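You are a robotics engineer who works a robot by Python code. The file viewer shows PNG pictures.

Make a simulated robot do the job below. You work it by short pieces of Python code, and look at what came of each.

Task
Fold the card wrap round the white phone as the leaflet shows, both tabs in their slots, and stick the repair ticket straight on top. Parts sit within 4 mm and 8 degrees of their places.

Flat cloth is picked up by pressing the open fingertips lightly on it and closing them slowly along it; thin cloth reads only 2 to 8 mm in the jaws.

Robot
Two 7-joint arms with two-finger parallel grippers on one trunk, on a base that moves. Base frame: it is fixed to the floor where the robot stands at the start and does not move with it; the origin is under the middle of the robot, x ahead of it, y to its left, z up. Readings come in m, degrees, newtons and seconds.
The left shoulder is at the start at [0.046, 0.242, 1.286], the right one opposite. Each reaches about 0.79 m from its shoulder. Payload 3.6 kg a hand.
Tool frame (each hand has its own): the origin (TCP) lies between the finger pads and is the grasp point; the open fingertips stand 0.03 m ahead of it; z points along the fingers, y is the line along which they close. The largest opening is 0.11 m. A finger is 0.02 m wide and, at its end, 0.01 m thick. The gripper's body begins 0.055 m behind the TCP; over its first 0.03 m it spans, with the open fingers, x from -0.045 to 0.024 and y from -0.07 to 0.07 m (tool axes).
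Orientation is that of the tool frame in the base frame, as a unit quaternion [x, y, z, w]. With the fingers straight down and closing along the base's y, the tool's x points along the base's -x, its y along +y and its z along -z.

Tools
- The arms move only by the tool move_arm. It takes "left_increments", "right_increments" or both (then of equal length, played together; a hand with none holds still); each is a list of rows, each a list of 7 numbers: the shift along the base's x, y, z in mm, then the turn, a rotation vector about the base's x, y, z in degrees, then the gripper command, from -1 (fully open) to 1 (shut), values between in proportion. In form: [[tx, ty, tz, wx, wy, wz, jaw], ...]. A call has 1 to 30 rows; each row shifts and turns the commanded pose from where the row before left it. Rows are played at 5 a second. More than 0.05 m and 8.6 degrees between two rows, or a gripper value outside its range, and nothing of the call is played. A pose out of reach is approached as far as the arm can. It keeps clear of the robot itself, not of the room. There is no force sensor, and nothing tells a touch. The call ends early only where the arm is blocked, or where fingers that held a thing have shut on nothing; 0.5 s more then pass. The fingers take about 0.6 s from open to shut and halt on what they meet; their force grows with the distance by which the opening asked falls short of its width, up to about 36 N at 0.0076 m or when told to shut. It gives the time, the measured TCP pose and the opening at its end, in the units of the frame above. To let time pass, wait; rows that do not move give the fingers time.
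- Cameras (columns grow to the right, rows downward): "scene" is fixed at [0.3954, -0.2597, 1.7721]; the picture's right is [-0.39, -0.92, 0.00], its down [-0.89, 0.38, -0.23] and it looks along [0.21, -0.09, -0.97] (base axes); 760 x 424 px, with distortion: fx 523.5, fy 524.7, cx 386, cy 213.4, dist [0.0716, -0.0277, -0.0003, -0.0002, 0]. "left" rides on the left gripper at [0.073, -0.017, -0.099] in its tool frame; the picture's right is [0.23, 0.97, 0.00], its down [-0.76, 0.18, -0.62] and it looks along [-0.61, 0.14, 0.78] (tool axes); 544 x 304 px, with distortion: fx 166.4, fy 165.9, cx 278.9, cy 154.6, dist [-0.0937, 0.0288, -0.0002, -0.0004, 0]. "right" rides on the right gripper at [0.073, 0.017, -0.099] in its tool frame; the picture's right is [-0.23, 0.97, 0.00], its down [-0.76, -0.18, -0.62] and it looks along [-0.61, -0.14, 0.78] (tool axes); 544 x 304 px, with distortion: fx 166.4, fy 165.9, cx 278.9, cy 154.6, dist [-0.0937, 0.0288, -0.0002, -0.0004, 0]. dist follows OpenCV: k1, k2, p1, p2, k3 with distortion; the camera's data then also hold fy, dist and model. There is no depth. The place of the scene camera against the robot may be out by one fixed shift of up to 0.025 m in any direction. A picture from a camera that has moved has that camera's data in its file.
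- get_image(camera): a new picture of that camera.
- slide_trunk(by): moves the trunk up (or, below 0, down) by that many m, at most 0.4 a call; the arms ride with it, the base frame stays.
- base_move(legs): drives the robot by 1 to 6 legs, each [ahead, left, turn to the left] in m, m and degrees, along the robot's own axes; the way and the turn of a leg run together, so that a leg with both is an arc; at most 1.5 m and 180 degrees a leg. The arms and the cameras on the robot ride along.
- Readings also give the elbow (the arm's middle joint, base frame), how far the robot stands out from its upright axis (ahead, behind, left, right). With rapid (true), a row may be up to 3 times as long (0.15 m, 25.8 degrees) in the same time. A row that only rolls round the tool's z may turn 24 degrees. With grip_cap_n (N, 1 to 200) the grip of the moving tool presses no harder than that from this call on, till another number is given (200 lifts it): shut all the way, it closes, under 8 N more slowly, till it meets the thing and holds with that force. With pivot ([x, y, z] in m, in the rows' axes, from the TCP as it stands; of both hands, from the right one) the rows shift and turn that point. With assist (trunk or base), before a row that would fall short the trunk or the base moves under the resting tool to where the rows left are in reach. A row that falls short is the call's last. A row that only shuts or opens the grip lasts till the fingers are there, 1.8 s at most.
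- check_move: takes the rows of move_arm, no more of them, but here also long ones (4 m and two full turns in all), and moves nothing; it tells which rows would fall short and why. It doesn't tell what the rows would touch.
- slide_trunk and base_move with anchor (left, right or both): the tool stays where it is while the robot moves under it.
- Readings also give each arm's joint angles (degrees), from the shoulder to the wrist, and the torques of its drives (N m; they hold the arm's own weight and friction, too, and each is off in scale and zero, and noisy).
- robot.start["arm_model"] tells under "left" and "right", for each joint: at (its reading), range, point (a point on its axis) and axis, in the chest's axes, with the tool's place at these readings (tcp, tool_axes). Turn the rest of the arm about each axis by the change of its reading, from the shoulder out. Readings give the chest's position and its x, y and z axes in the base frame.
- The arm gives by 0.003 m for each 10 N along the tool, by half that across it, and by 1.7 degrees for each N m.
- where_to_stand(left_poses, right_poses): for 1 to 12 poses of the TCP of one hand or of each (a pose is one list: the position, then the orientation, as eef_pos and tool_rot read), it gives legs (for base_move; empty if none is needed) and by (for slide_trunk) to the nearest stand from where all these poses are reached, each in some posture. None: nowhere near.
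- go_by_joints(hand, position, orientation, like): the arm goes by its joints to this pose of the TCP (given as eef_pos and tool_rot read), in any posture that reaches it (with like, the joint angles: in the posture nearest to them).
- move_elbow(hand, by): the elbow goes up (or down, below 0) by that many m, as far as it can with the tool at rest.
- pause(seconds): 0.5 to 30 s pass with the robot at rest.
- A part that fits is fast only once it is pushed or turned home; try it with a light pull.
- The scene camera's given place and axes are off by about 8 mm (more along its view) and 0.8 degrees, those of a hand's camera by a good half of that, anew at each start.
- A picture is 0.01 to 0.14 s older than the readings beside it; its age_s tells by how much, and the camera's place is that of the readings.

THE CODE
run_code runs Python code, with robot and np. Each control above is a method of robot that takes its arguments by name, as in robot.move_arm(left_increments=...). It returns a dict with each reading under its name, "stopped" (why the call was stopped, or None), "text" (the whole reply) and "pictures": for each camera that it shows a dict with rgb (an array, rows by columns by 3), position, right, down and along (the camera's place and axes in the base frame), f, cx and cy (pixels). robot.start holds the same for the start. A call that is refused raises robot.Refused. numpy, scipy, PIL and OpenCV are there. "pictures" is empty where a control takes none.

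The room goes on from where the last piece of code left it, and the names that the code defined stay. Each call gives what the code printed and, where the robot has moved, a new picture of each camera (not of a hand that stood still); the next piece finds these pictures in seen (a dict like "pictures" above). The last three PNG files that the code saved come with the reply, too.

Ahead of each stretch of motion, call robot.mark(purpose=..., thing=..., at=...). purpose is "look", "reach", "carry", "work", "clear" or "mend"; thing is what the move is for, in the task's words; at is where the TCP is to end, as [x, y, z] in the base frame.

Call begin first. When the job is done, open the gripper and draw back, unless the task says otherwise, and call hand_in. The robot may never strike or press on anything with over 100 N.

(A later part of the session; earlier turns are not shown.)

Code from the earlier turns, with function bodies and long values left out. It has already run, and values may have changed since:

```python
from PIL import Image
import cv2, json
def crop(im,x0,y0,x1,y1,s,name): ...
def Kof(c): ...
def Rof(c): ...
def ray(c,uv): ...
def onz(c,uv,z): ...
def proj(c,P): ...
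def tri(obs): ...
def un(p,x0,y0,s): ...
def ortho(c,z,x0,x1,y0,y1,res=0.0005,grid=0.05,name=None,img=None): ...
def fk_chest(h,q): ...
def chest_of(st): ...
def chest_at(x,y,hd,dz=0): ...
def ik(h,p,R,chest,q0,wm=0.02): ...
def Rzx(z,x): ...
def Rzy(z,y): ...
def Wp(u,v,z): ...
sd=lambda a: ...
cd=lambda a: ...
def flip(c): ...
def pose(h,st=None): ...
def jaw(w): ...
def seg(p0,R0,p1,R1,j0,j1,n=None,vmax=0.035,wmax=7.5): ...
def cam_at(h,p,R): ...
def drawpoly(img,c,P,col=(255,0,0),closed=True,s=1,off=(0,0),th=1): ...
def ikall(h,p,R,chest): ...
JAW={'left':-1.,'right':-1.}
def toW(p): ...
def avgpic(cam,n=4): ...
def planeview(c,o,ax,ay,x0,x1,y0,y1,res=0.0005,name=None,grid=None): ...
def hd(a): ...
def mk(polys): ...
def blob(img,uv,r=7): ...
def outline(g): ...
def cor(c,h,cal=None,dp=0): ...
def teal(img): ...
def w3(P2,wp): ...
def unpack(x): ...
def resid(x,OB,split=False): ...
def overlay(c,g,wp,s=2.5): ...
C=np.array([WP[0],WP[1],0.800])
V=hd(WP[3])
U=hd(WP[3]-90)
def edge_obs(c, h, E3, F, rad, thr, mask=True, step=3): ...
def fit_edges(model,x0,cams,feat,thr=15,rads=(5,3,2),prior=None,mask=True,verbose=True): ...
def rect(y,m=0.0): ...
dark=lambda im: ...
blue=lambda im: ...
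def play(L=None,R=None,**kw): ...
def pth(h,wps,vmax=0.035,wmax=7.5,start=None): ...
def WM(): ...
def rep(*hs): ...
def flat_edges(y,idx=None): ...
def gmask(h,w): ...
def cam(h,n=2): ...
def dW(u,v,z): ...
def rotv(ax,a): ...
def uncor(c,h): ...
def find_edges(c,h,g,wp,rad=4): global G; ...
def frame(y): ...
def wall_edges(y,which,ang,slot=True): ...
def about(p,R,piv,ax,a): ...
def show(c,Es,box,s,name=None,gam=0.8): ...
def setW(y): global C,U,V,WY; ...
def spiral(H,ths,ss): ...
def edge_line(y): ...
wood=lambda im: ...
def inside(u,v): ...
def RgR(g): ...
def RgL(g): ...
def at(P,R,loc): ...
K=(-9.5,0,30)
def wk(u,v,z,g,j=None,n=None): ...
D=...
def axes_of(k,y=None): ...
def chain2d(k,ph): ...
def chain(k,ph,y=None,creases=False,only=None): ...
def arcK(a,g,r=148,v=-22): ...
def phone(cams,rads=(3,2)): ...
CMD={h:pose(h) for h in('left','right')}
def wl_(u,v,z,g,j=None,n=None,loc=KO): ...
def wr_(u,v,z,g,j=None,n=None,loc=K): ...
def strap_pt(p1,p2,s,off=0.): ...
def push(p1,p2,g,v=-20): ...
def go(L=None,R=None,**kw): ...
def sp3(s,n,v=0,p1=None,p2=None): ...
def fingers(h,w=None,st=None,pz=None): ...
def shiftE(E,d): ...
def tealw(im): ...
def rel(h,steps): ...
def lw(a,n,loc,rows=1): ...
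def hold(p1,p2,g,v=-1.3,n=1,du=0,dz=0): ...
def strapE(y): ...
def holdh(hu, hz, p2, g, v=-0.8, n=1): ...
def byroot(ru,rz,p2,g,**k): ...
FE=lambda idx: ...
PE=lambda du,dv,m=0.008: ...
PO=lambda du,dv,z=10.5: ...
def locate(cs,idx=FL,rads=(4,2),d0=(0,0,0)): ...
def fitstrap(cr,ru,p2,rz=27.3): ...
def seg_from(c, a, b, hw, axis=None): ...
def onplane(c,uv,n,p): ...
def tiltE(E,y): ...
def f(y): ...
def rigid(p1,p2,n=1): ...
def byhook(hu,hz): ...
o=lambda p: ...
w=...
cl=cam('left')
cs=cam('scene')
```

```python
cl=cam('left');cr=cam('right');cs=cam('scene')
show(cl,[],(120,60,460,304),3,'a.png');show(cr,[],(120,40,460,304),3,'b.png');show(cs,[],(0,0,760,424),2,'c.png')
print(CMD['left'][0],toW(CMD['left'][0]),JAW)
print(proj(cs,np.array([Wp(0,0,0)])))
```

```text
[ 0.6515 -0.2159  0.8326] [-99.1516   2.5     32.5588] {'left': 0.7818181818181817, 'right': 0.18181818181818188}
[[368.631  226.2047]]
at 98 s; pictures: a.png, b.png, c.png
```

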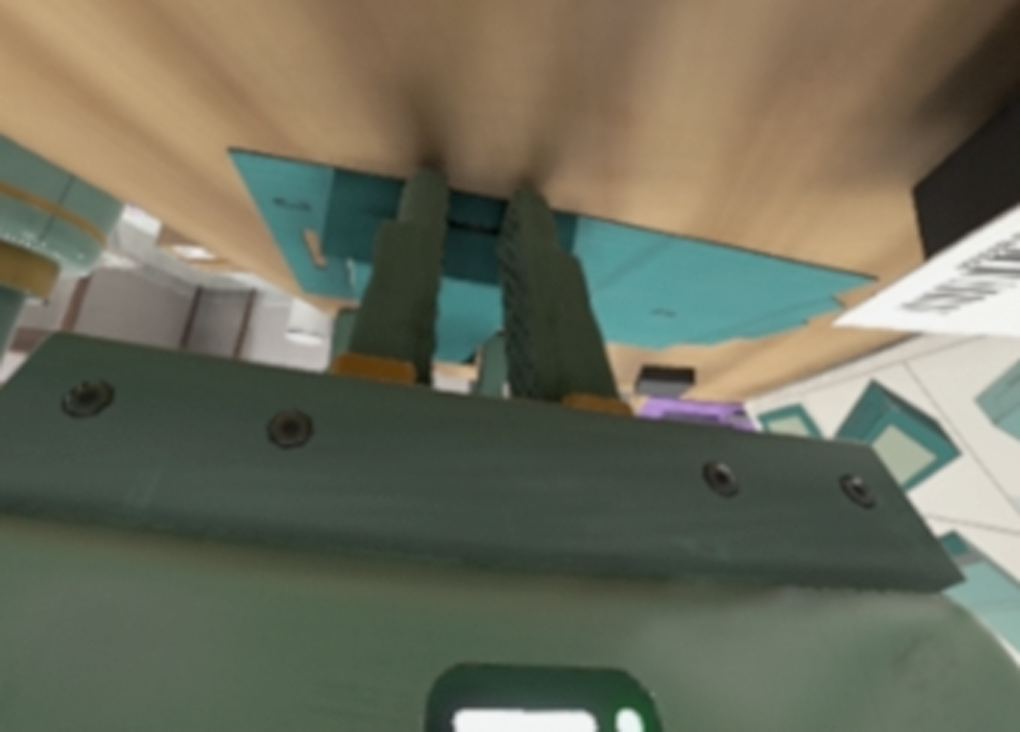

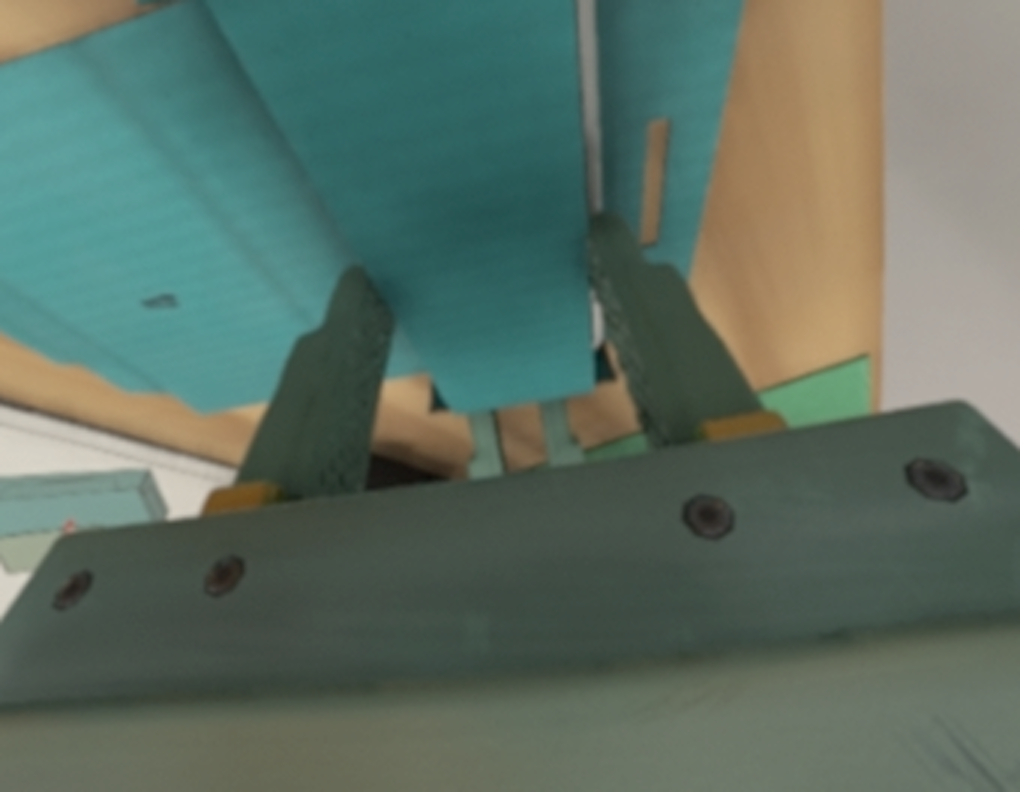

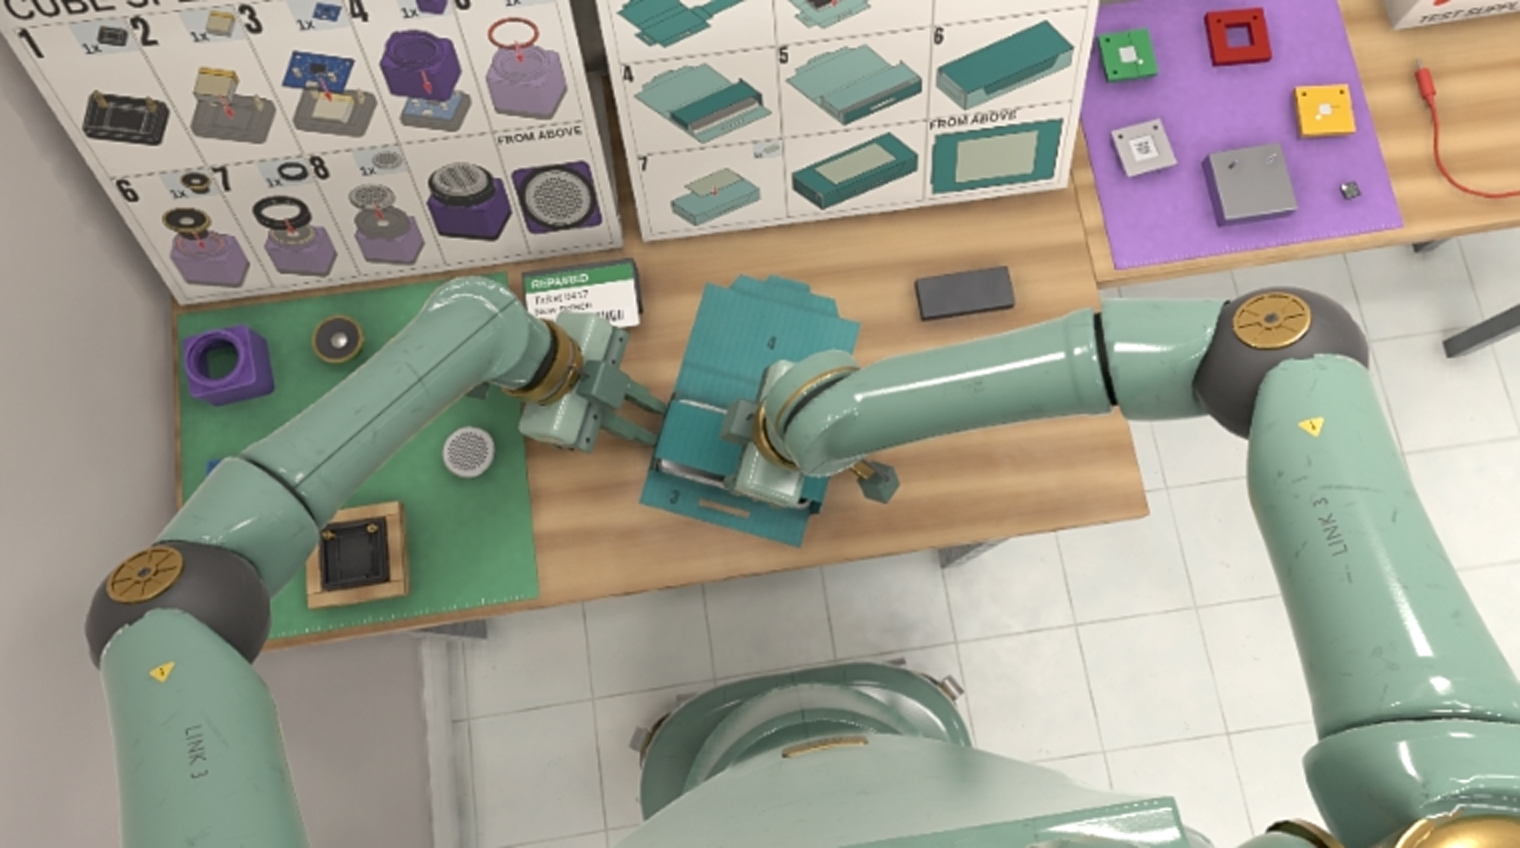

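```python
robot.mark(purpose='work',thing='card wrap strap',at=(CMD['right'][0]+dW(-5.5,0,1)).tolist())
JAW['left']=jaw(0.029)
st=go(L=rel('left',[(-6,0,0,3),(-14,0,4,3)]),R=rel('right',[(-5.5,0,1.0,4)]))
rep()
cl=cam('left');cr=cam('right');cs=cam('scene')
ws=locate(cs,d0=(1.7,-0.6,0.3))
show(cl,[],(190,90,380,200),6,'a.png');show(cr,[],(200,90,400,220),5,'b.png');show(cs,[],(280,150,460,290),6,'c.png')
```

```text
left t 100.5 W [-117.8    2.1   37.8] tip [-101.     2.2   13. ] err [ 1.3 -0.4  1.2] [ 0.1 -0.1  0.2] w 0.0291 
   q [61.3, 29.9, -89.5, 64.8, 127.8, -71.1, -74.0] tau [14.69, 1.18, 6.41, 0.83, 0.38, -0.3, 0.08]
right t 100.5 W [ 7.   0.8 52.8] tip [-2.3  0.6 24.3] err [-1.1  0.2  1.4] [-0.2 -0.2  0.2] w 0.0546 
   q [73.0, 13.5, -111.6, 90.3, 74.2, -56.4, 39.8] tau [10.02, -2.12, 4.97, 2.39, -0.23, 0.25, 0.0]
[(93, 0.14)]
wrap [-4.8883  0.2355  0.    ] -38.91057528536545
at 100 s; pictures: scene, right, left, a.png, b.png, c.png
```

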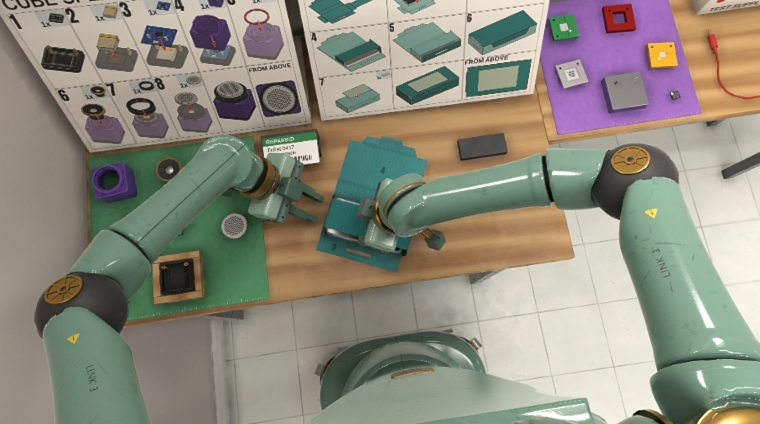

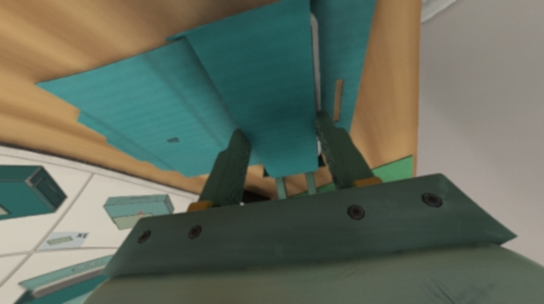

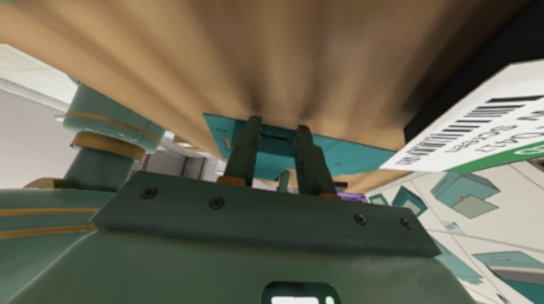

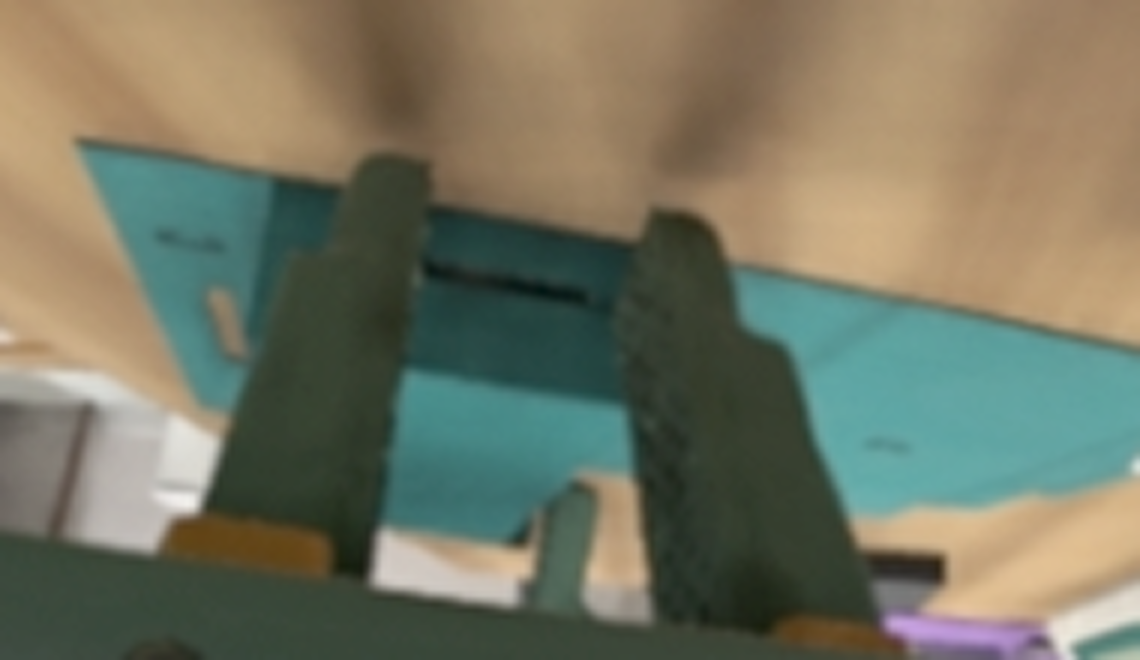

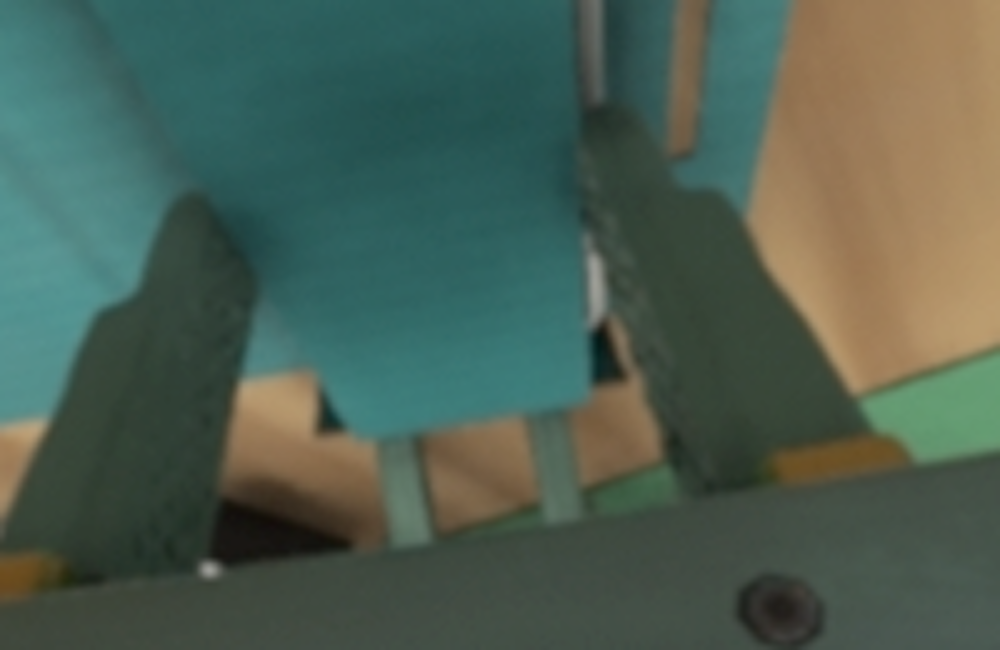

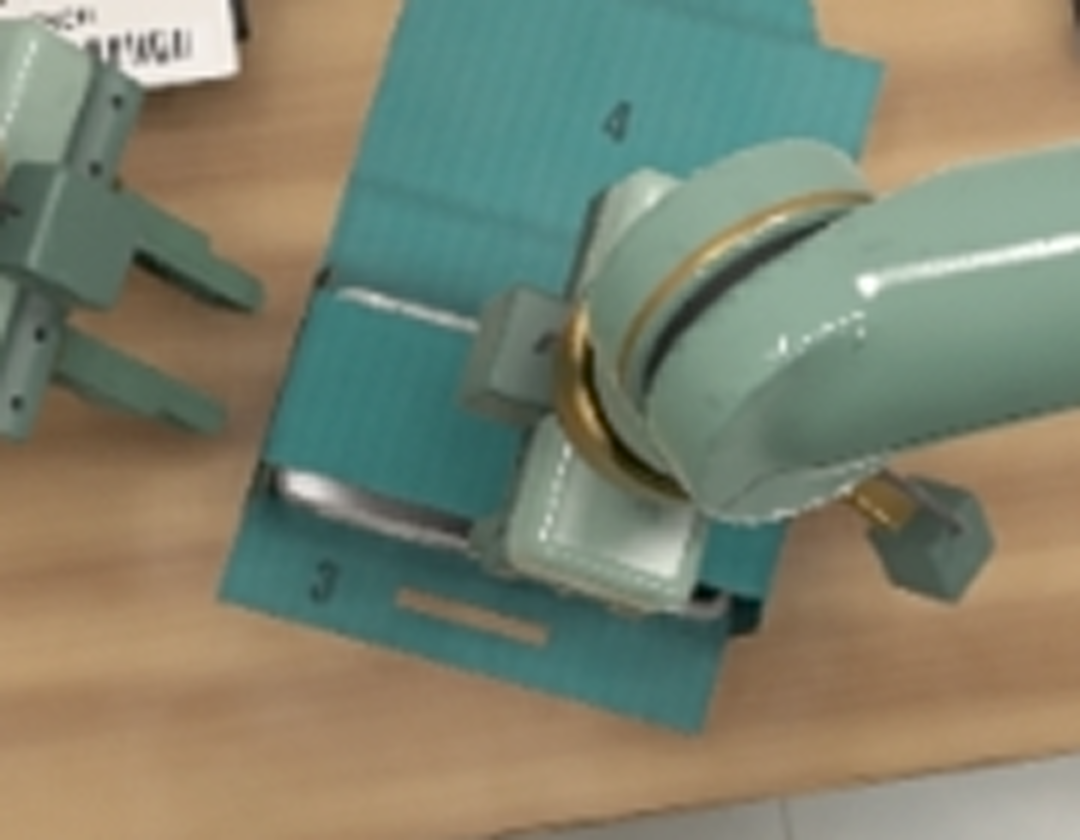

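```python
setW(ws)
print('left cam',cl['position'],toW(cl['position']),'ticket corners',toW(np.array([0.7282,-0.2521,0.84])),toW(np.array([0.7528,-0.1548,0.84])))
print(toW(pose('right')[0]))
def loopE(a1,a2,a3,a4): return chain(1,[a1])+chain(2,[a2,a3,a4],creases=True)
ims=[]
for ang in [(103,75,179.5,257),(90,90,180,270)]:
    print(chain2d(1,[ang[0]]),chain2d(2,list(ang[1:])))
    E=loopE(*ang)
    ims.append((show(cl,[E],(215,105,345,175),8),show(cr,[E],(235,140,335,190),10),show(cs,[E],(310,180,420,275),7)))
Image.fromarray(np.vstack([i[0] for i in ims])).save('a.png');Image.fromarray(np.vstack([i[1] for i in ims])).save('b.png');Image.fromarray(np.hstack([i[2] for i in ims])).save('c.png')
```

```text
left cam [ 0.7237 -0.1051  0.8769] [-225.796   -11.1514   76.8569] ticket corners [-114.2071   84.7176   40.    ] [-205.3703   42.7448   40.    ]
[11.9291  0.5759 52.8   ]
[[78.5     0.75  ]
 [72.6738 25.9862]] [[ 78.5      0.75  ]
 [ 85.3846  26.4436]
 [-74.0093  27.8346]
 [-77.5186  12.6345]]
[[78.5   0.75]
 [78.5  26.65]] [[ 78.5    0.75]
 [ 78.5   27.35]
 [-80.9   27.35]
 [-80.9   11.75]]
at 100 s; pictures: a.png, b.png, c.png
```

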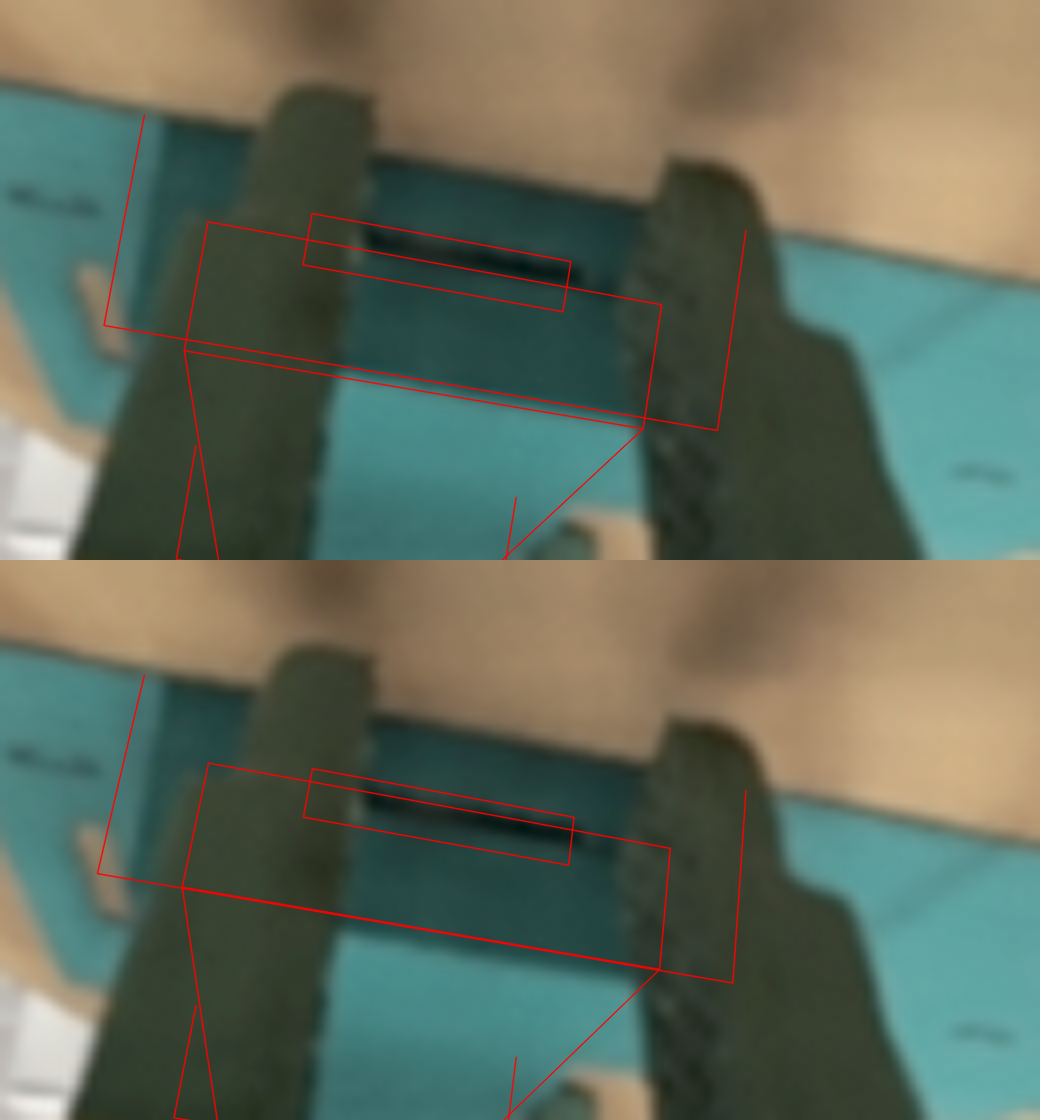

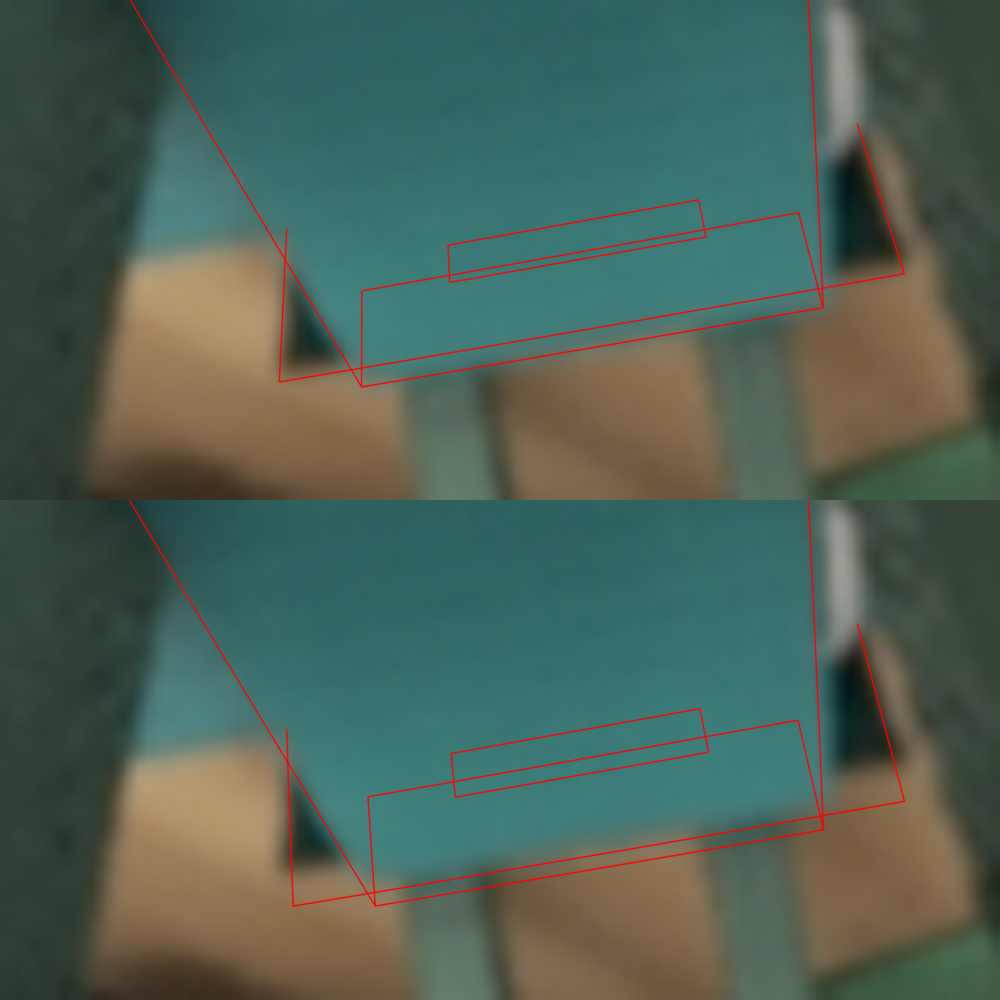

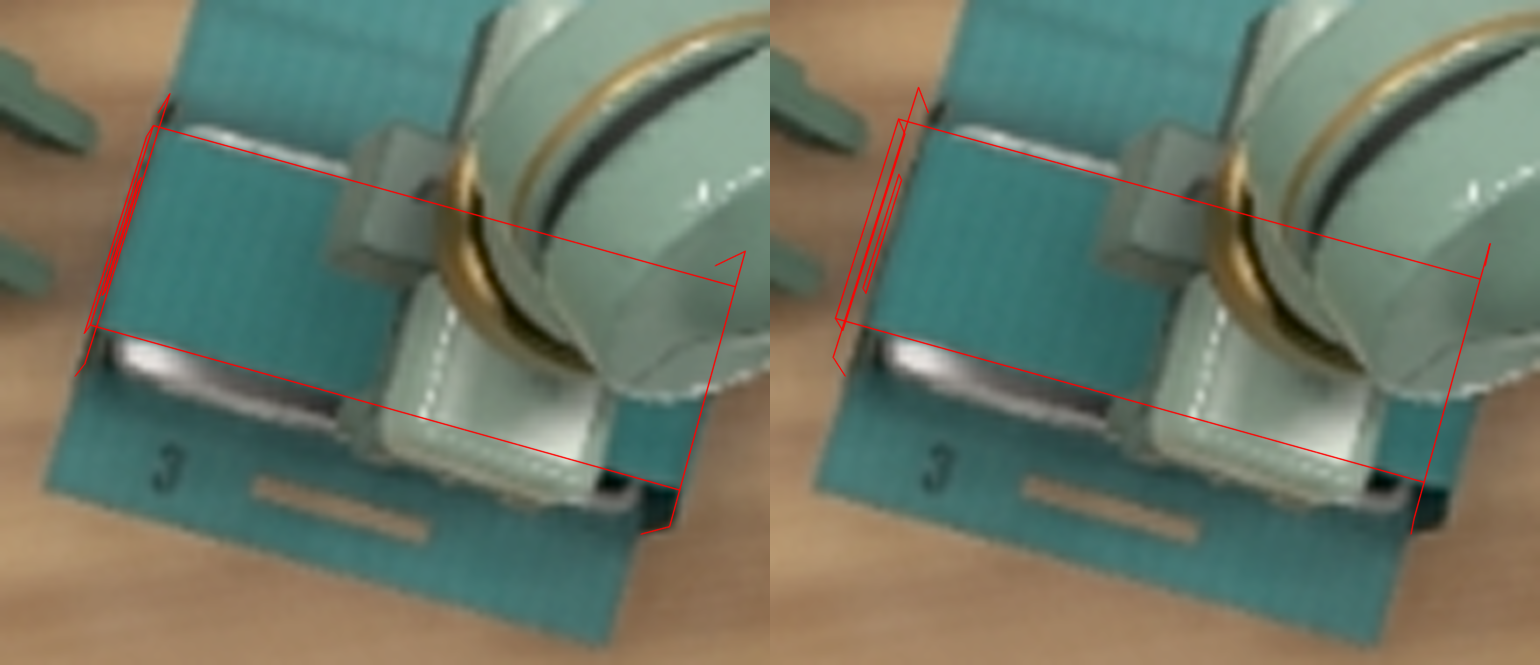

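```python
w=[wl_(-103,0,11,124,jaw(0.096),4),wl_(-70,0.5,7,124,None,4),wl_(-69,0.5,-3.0,124,None,3)]
robot.mark(purpose='reach',thing='card wrap',at=w[-1][0].tolist())
go(L=pth('left',w));rep()
robot.mark(purpose='work',thing='card wrap strap',at=(CMD['right'][0]+dW(-7,0,1)).tolist())
go(R=rel('right',[(-7.0,0,0.9,4)]));rep()
cl=cam('left');cr=cam('right');cs=cam('scene')
ws=locate(cs);setW(ws)
E=loopE(90,90,180,270)
show(cl,[E],(190,85,380,195),6,'a.png');show(cr,[E],(235,140,335,190),10,'b.png');show(cs,[E],(310,180,420,275),8,'c.png')
```

```text
left t 102.9 W [-78.6   1.1  32.5] tip [-61.7   1.1   7.7] err [-0.7  0.6  5.3] [-0.  -0.3 -0. ] w 0.0959 
   q [60.2, 27.9, -90.2, 67.8, 123.8, -67.6, -70.1] tau [11.8, 1.06, 4.69, 0.16, -0.21, -0.47, 0.03]
right t 102.9 W [13.5  1.1 51.7] tip [ 4.1  0.9 23.2] err [0.5 0.7 0.3] [-0.1 -0.2  0.2] w 0.0546 
   q [73.0, 13.6, -111.5, 90.2, 74.3, -56.2, 39.4] tau [9.39, -1.48, 5.15, 2.47, -0.19, 0.45, -0.03]
left t 104.0 W [-78.6   1.1  32.4] tip [-61.7   1.1   7.6] err [-0.7  0.6  5.2] [-0.  -0.3 -0. ] w 0.0959 
   q [60.2, 27.9, -90.2, 67.9, 123.8, -67.7, -70.2] tau [12.09, 1.28, 4.85, -0.27, -0.35, -0.29, 0.05]
right t 104.0 W [ 6.4  0.3 52.9] tip [-3.   0.1 24.4] err [ 0.4 -0.   0.6] [-0.2 -0.2  0.2] w 0.0546 
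   q [73.0, 12.5, -111.2, 89.0, 75.0, -56.4, 39.1] tau [8.92, -2.61, 5.28, 2.94, -0.11, 0.57, 0.01]
[(85, 0.1)]
wrap [ 0.7144 -0.0001  0.    ] -38.906278823078246
at 104 s; pictures: scene, right, left, a.png, b.png, c.png
```

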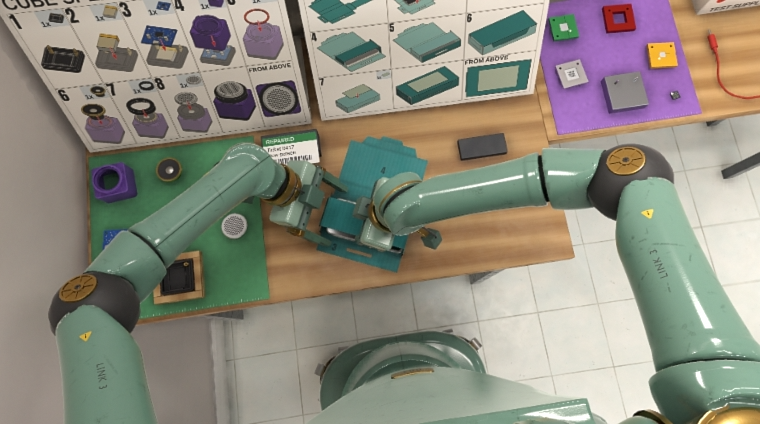

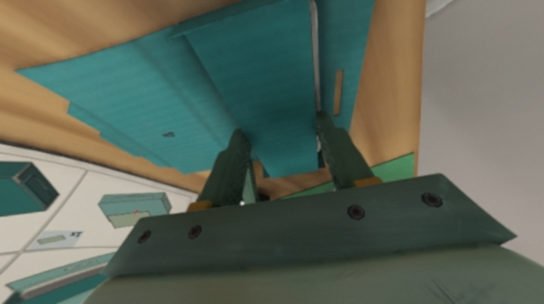

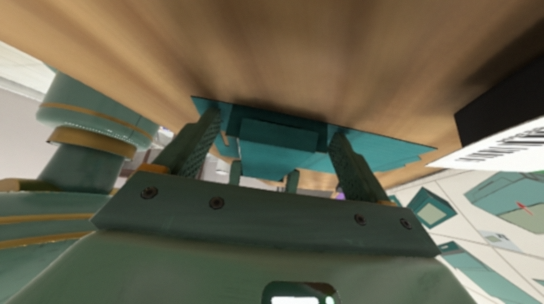

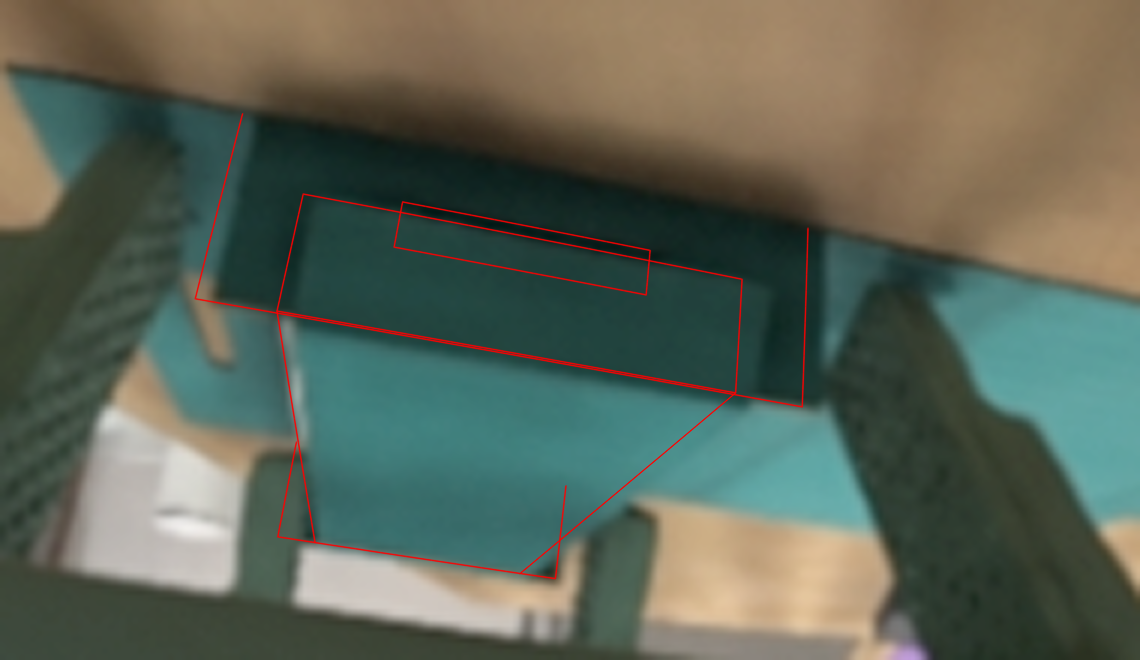

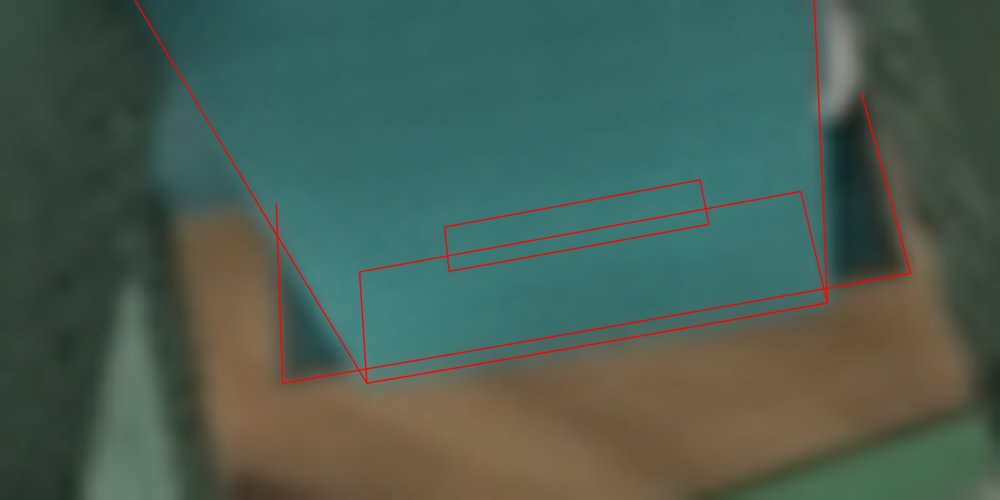

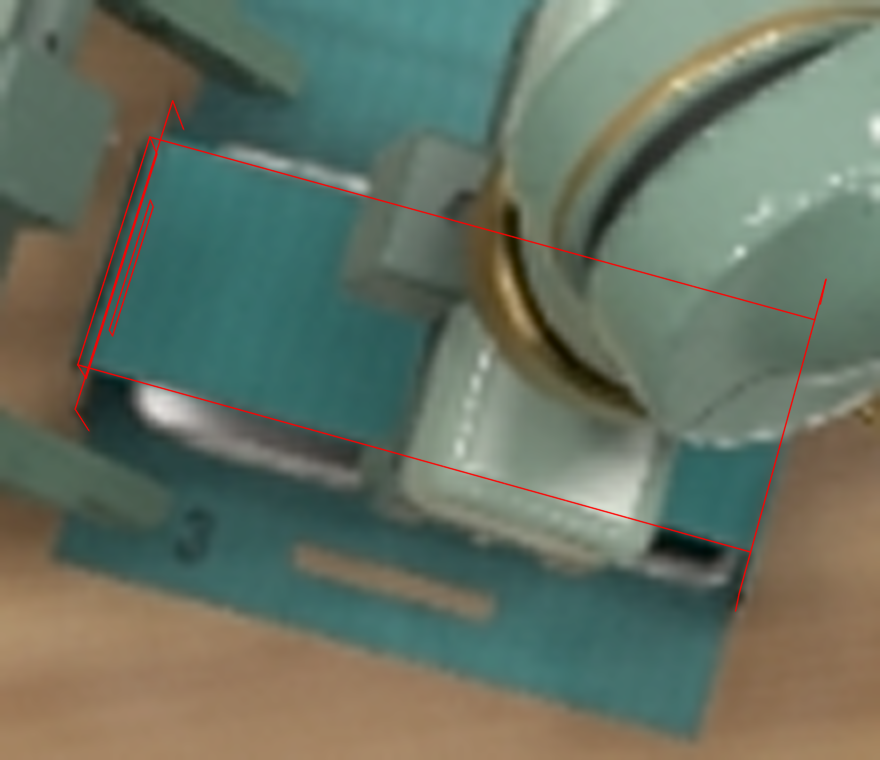

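```python
cl=cam('left',8);cs=cam('scene',8);cr=cam('right',6)
def stretch(im,lo,hi): return np.clip((im.astype(float)-lo)*255/(hi-lo),0,255).astype(np.uint8)
im=cv2.resize(stretch(cl['rgb'][95:165,215:340],5,90),None,fx=10,fy=10,interpolation=cv2.INTER_CUBIC);Image.fromarray(im).save('a.png')
planeview(cs,Wp(0,0,12),U,V,-0.10,-0.06,-0.045,0.045,0.0001,'b.png',0.005)
print(toW(cs['position']),toW(cl['position']),toW(cr['position']))
from scipy.ndimage import map_coordinates
def prof(c,P):
    uv=proj(c,P.reshape(-1,3));return np.stack([map_coordinates(c['rgb'][...,k].astype(float),[uv[:,1],uv[:,0]],order=1) for k in range(3)],-1).reshape(P.shape)
us=np.arange(-96,-74,1.0)
P=np.array([[Wp(u,v,12) for v in np.arange(-22,22,1.0)] for u in us]);pr=prof(cs,P).mean(1)
for u,p in zip(us,pr): print(u,p.round())
zs=np.arange(-3,33,1.0)
P=np.array([[Wp(-79.25,v,z) for v in np.arange(-8,12,1.0)] for z in zs]);pr=prof(cl,P).mean(1)
P=np.array([[Wp(-79.25,v,z) for v in np.r_[-23:-17,22:28]] for z in zs]);pr2=prof(cl,P).mean(1)
P=np.array([[Wp(-79.25,v,z) for v in np.r_[-33:-30,35:38]] for z in zs]);pr3=prof(cl,P).mean(1)
for z,p,q,r in zip(zs,pr,pr2,pr3): print(z,p.round(),q.round(),r.round())
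```

```text
[  88.8137 -183.448   965.6015] [-190.9341  -12.3832   71.1596] [ 97.7374 -12.6841 115.8412]
-96.0 [83. 75. 56.]
-95.0 [84. 74. 55.]
-94.0 [84. 72. 53.]
-93.0 [84. 70. 50.]
-92.0 [84. 68. 48.]
-91.0 [84. 66. 46.]
-90.0 [84. 65. 44.]
-89.0 [83. 64. 44.]
-88.0 [81. 64. 45.]
-87.0 [77. 64. 47.]
-86.0 [67. 60. 45.]
-85.0 [51. 53. 41.]
-84.0 [37. 48. 38.]
-83.0 [32. 53. 46.]
-82.0 [35. 64. 59.]
-81.0 [37. 73. 69.]
-80.0 [37. 78. 74.]
-79.0 [36. 80. 77.]
-78.0 [37. 83. 79.]
-77.0 [37. 84. 81.]
-76.0 [37. 85. 82.]
-75.0 [36. 85. 81.]
-3.0 [46. 36. 23.] [48. 37. 24.] [58. 46. 30.]
-2.0 [40. 31. 20.] [42. 33. 21.] [53. 41. 27.]
-1.0 [34. 28. 18.] [36. 30. 20.] [47. 38. 26.]
0.0 [24. 23. 16.] [27. 25. 17.] [34. 31. 21.]
1.0 [13. 17. 13.] [14. 18. 14.] [17. 21. 15.]
2.0 [ 8. 17. 14.] [ 8. 18. 15.] [ 9. 19. 15.]
3.0 [ 7. 19. 16.] [ 8. 20. 17.] [ 8. 21. 18.]
4.0 [ 8. 20. 18.] [ 8. 21. 19.] [ 8. 23. 20.]
5.0 [ 9. 22. 20.] [ 9. 23. 20.] [10. 26. 22.]
6.0 [10. 24. 21.] [ 9. 25. 22.] [11. 28. 24.]
7.0 [10. 25. 23.] [10. 25. 22.] [12. 30. 27.]
8.0 [11. 26. 23.] [ 9. 25. 22.] [13. 32. 28.]
9.0 [ 9. 22. 20.] [ 8. 24. 21.] [13. 33. 29.]
10.0 [ 4. 16. 14.] [ 9. 26. 23.] [13. 32. 29.]
11.0 [11. 27. 24.] [15. 36. 32.] [13. 32. 28.]
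12.0 [19. 40. 36.] [21. 45. 40.] [12. 31. 27.]
13.0 [20. 43. 39.] [21. 47. 42.] [12. 31. 27.]
14.0 [19. 44. 40.] [20. 46. 42.] [12. 31. 28.]
15.0 [19. 44. 40.] [19. 46. 41.] [12. 32. 28.]
16.0 [18. 44. 40.] [19. 46. 42.] [13. 32. 28.]
17.0 [18. 44. 40.] [19. 47. 42.] [12. 32. 28.]
18.0 [18. 45. 41.] [20. 47. 43.] [13. 32. 29.]
19.0 [19. 46. 42.] [20. 48. 44.] [13. 33. 29.]
20.0 [20. 47. 43.] [21. 50. 45.] [13. 33. 29.]
21.0 [20. 48. 44.] [21. 50. 46.] [14. 34. 30.]
22.0 [20. 48. 44.] [21. 50. 45.] [14. 35. 31.]
23.0 [20. 48. 43.] [21. 49. 45.] [14. 36. 32.]
24.0 [20. 48. 43.] [21. 49. 44.] [15. 36. 32.]
25.0 [20. 48. 43.] [21. 48. 44.] [15. 35. 30.]
26.0 [20. 47. 43.] [21. 48. 43.] [21. 39. 33.]
27.0 [19. 48. 44.] [19. 47. 44.] [48. 68. 62.]
28.0 [24. 58. 55.] [25. 60. 57.] [ 69. 100.  95.]
29.0 [38. 80. 77.] [42. 88. 85.] [ 67. 109. 105.]
30.0 [43. 94. 91.] [ 48. 102. 100.] [ 66. 110. 106.]
31.0 [43. 98. 95.] [ 48. 108. 105.] [ 70. 111. 105.]
32.0 [42. 98. 95.] [ 49. 109. 107.] [ 75. 113. 106.]
at 104 s; pictures: a.png, b.png
```

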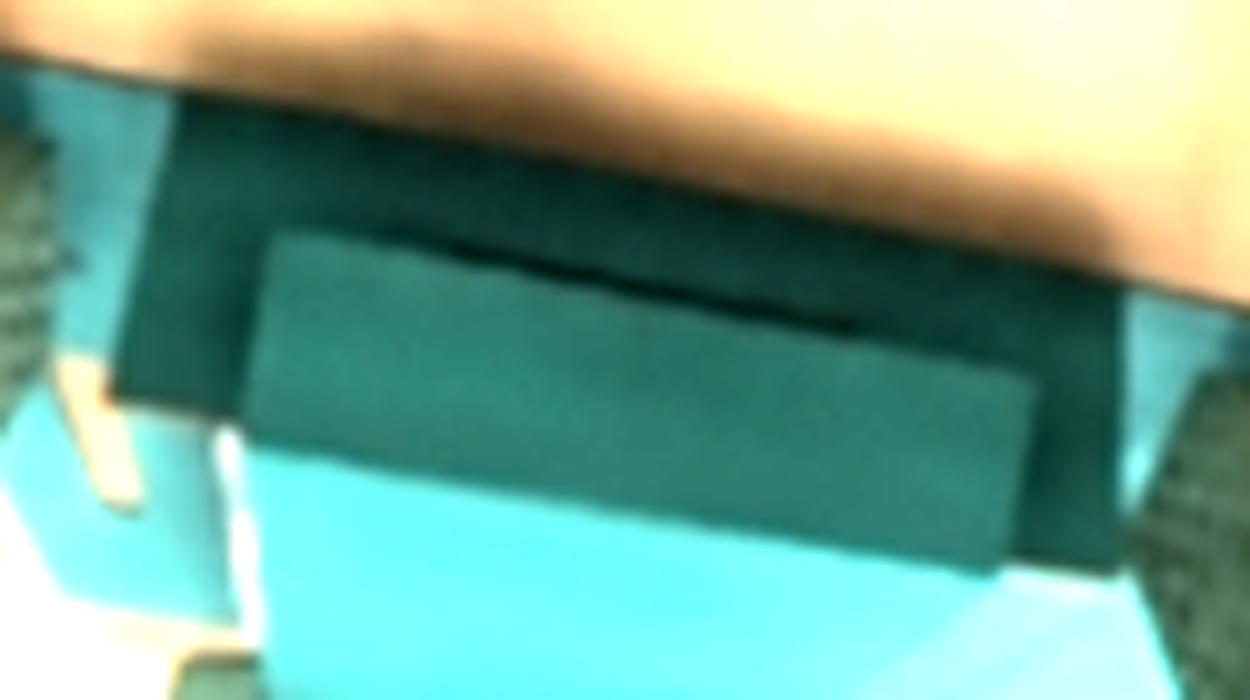

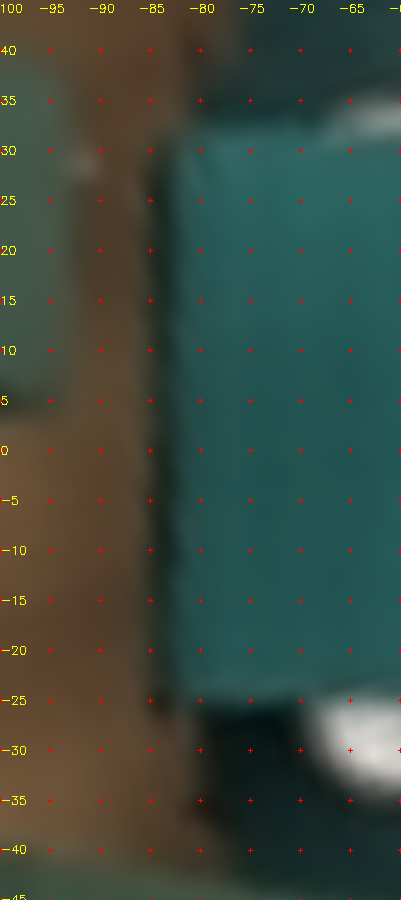

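```python
w=[wl_(-72,0.5,6,124,None,1),wl_(-106,1.5,4,124,jaw(0.085),3),wl_(-93,2,13,124,jaw(0.006),4,loc=K),wl_(-87,2,13,124,None,3,loc=K),wl_(-78.8,2,13,124,None,5,loc=K)]
robot.mark(purpose='work',thing='card wrap tab',at=w[-1][0].tolist())
go(L=pth('left',w[:3]),grip_cap_n=200);rep()
go(L=pth('left',w[3:]),R=rel('right',[(-0.7,0,-2.0,2)]));rep()
cl=cam('left',4);cr=cam('right');cs=cam('scene',4)
ws=locate(cs);setW(ws)
E=loopE(90,90,180,270)
p,R=pose('left');print('K',toW(p+R@np.array(K)/1000))
show(cl,[],(190,85,380,195),6,'a.png',0.6);show(cr,[E],(235,140,335,190),10,'b.png');show(cs,[E],(310,180,420,275),8,'c.png')
```

```text
left t 106.8 W [-117.1    2.5   34.4] tip [-100.3    2.5    9.5] err [0.6 0.5 1.8] [ 0.   0.1 -0. ] w 0.0061 
   q [61.4, 29.6, -90.0, 63.6, 128.5, -71.1, -75.2] tau [14.79, 1.05, 6.37, 0.48, 0.37, -0.36, 0.02]
right t 106.8 W [ 5.4  0.1 53.2] tip [-4.  -0.  24.7] err [ 0.1 -0.2  0.9] [-0.1 -0.1  0.3] w 0.0546 
   q [73.1, 12.5, -111.2, 89.1, 75.1, -56.6, 39.2] tau [9.77, -1.51, 5.04, 2.11, -0.28, 0.25, -0.01]
left t 108.7 W [-106.8    2.5   34.2] tip [-90.1   2.5   9.2] err [-3.3  0.5  1.6] [0.  0.3 0.1] w 0.0061 
   q [61.4, 29.3, -90.5, 65.3, 126.8, -69.7, -73.2] tau [13.75, -2.58, 6.42, 2.77, 1.07, 0.01, 0.1]
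right t 108.7 W [ 5.9 -0.1 52.5] tip [-3.4 -0.4 24. ] err [ 1.3 -0.5  2.2] [-0.3 -0.3  0.1] w 0.0546 
   q [73.1, 12.4, -111.3, 89.0, 75.1, -56.7, 39.3] tau [9.84, -3.76, 5.47, 1.79, -0.4, 0.65, -0.06]
[(93, 0.1)]
wrap [ 0.883  -0.4325  0.    ] -38.94036107956633
K [-83.1184   2.9148  14.4947]
at 109 s; pictures: scene, left, a.png, b.png, c.png
```

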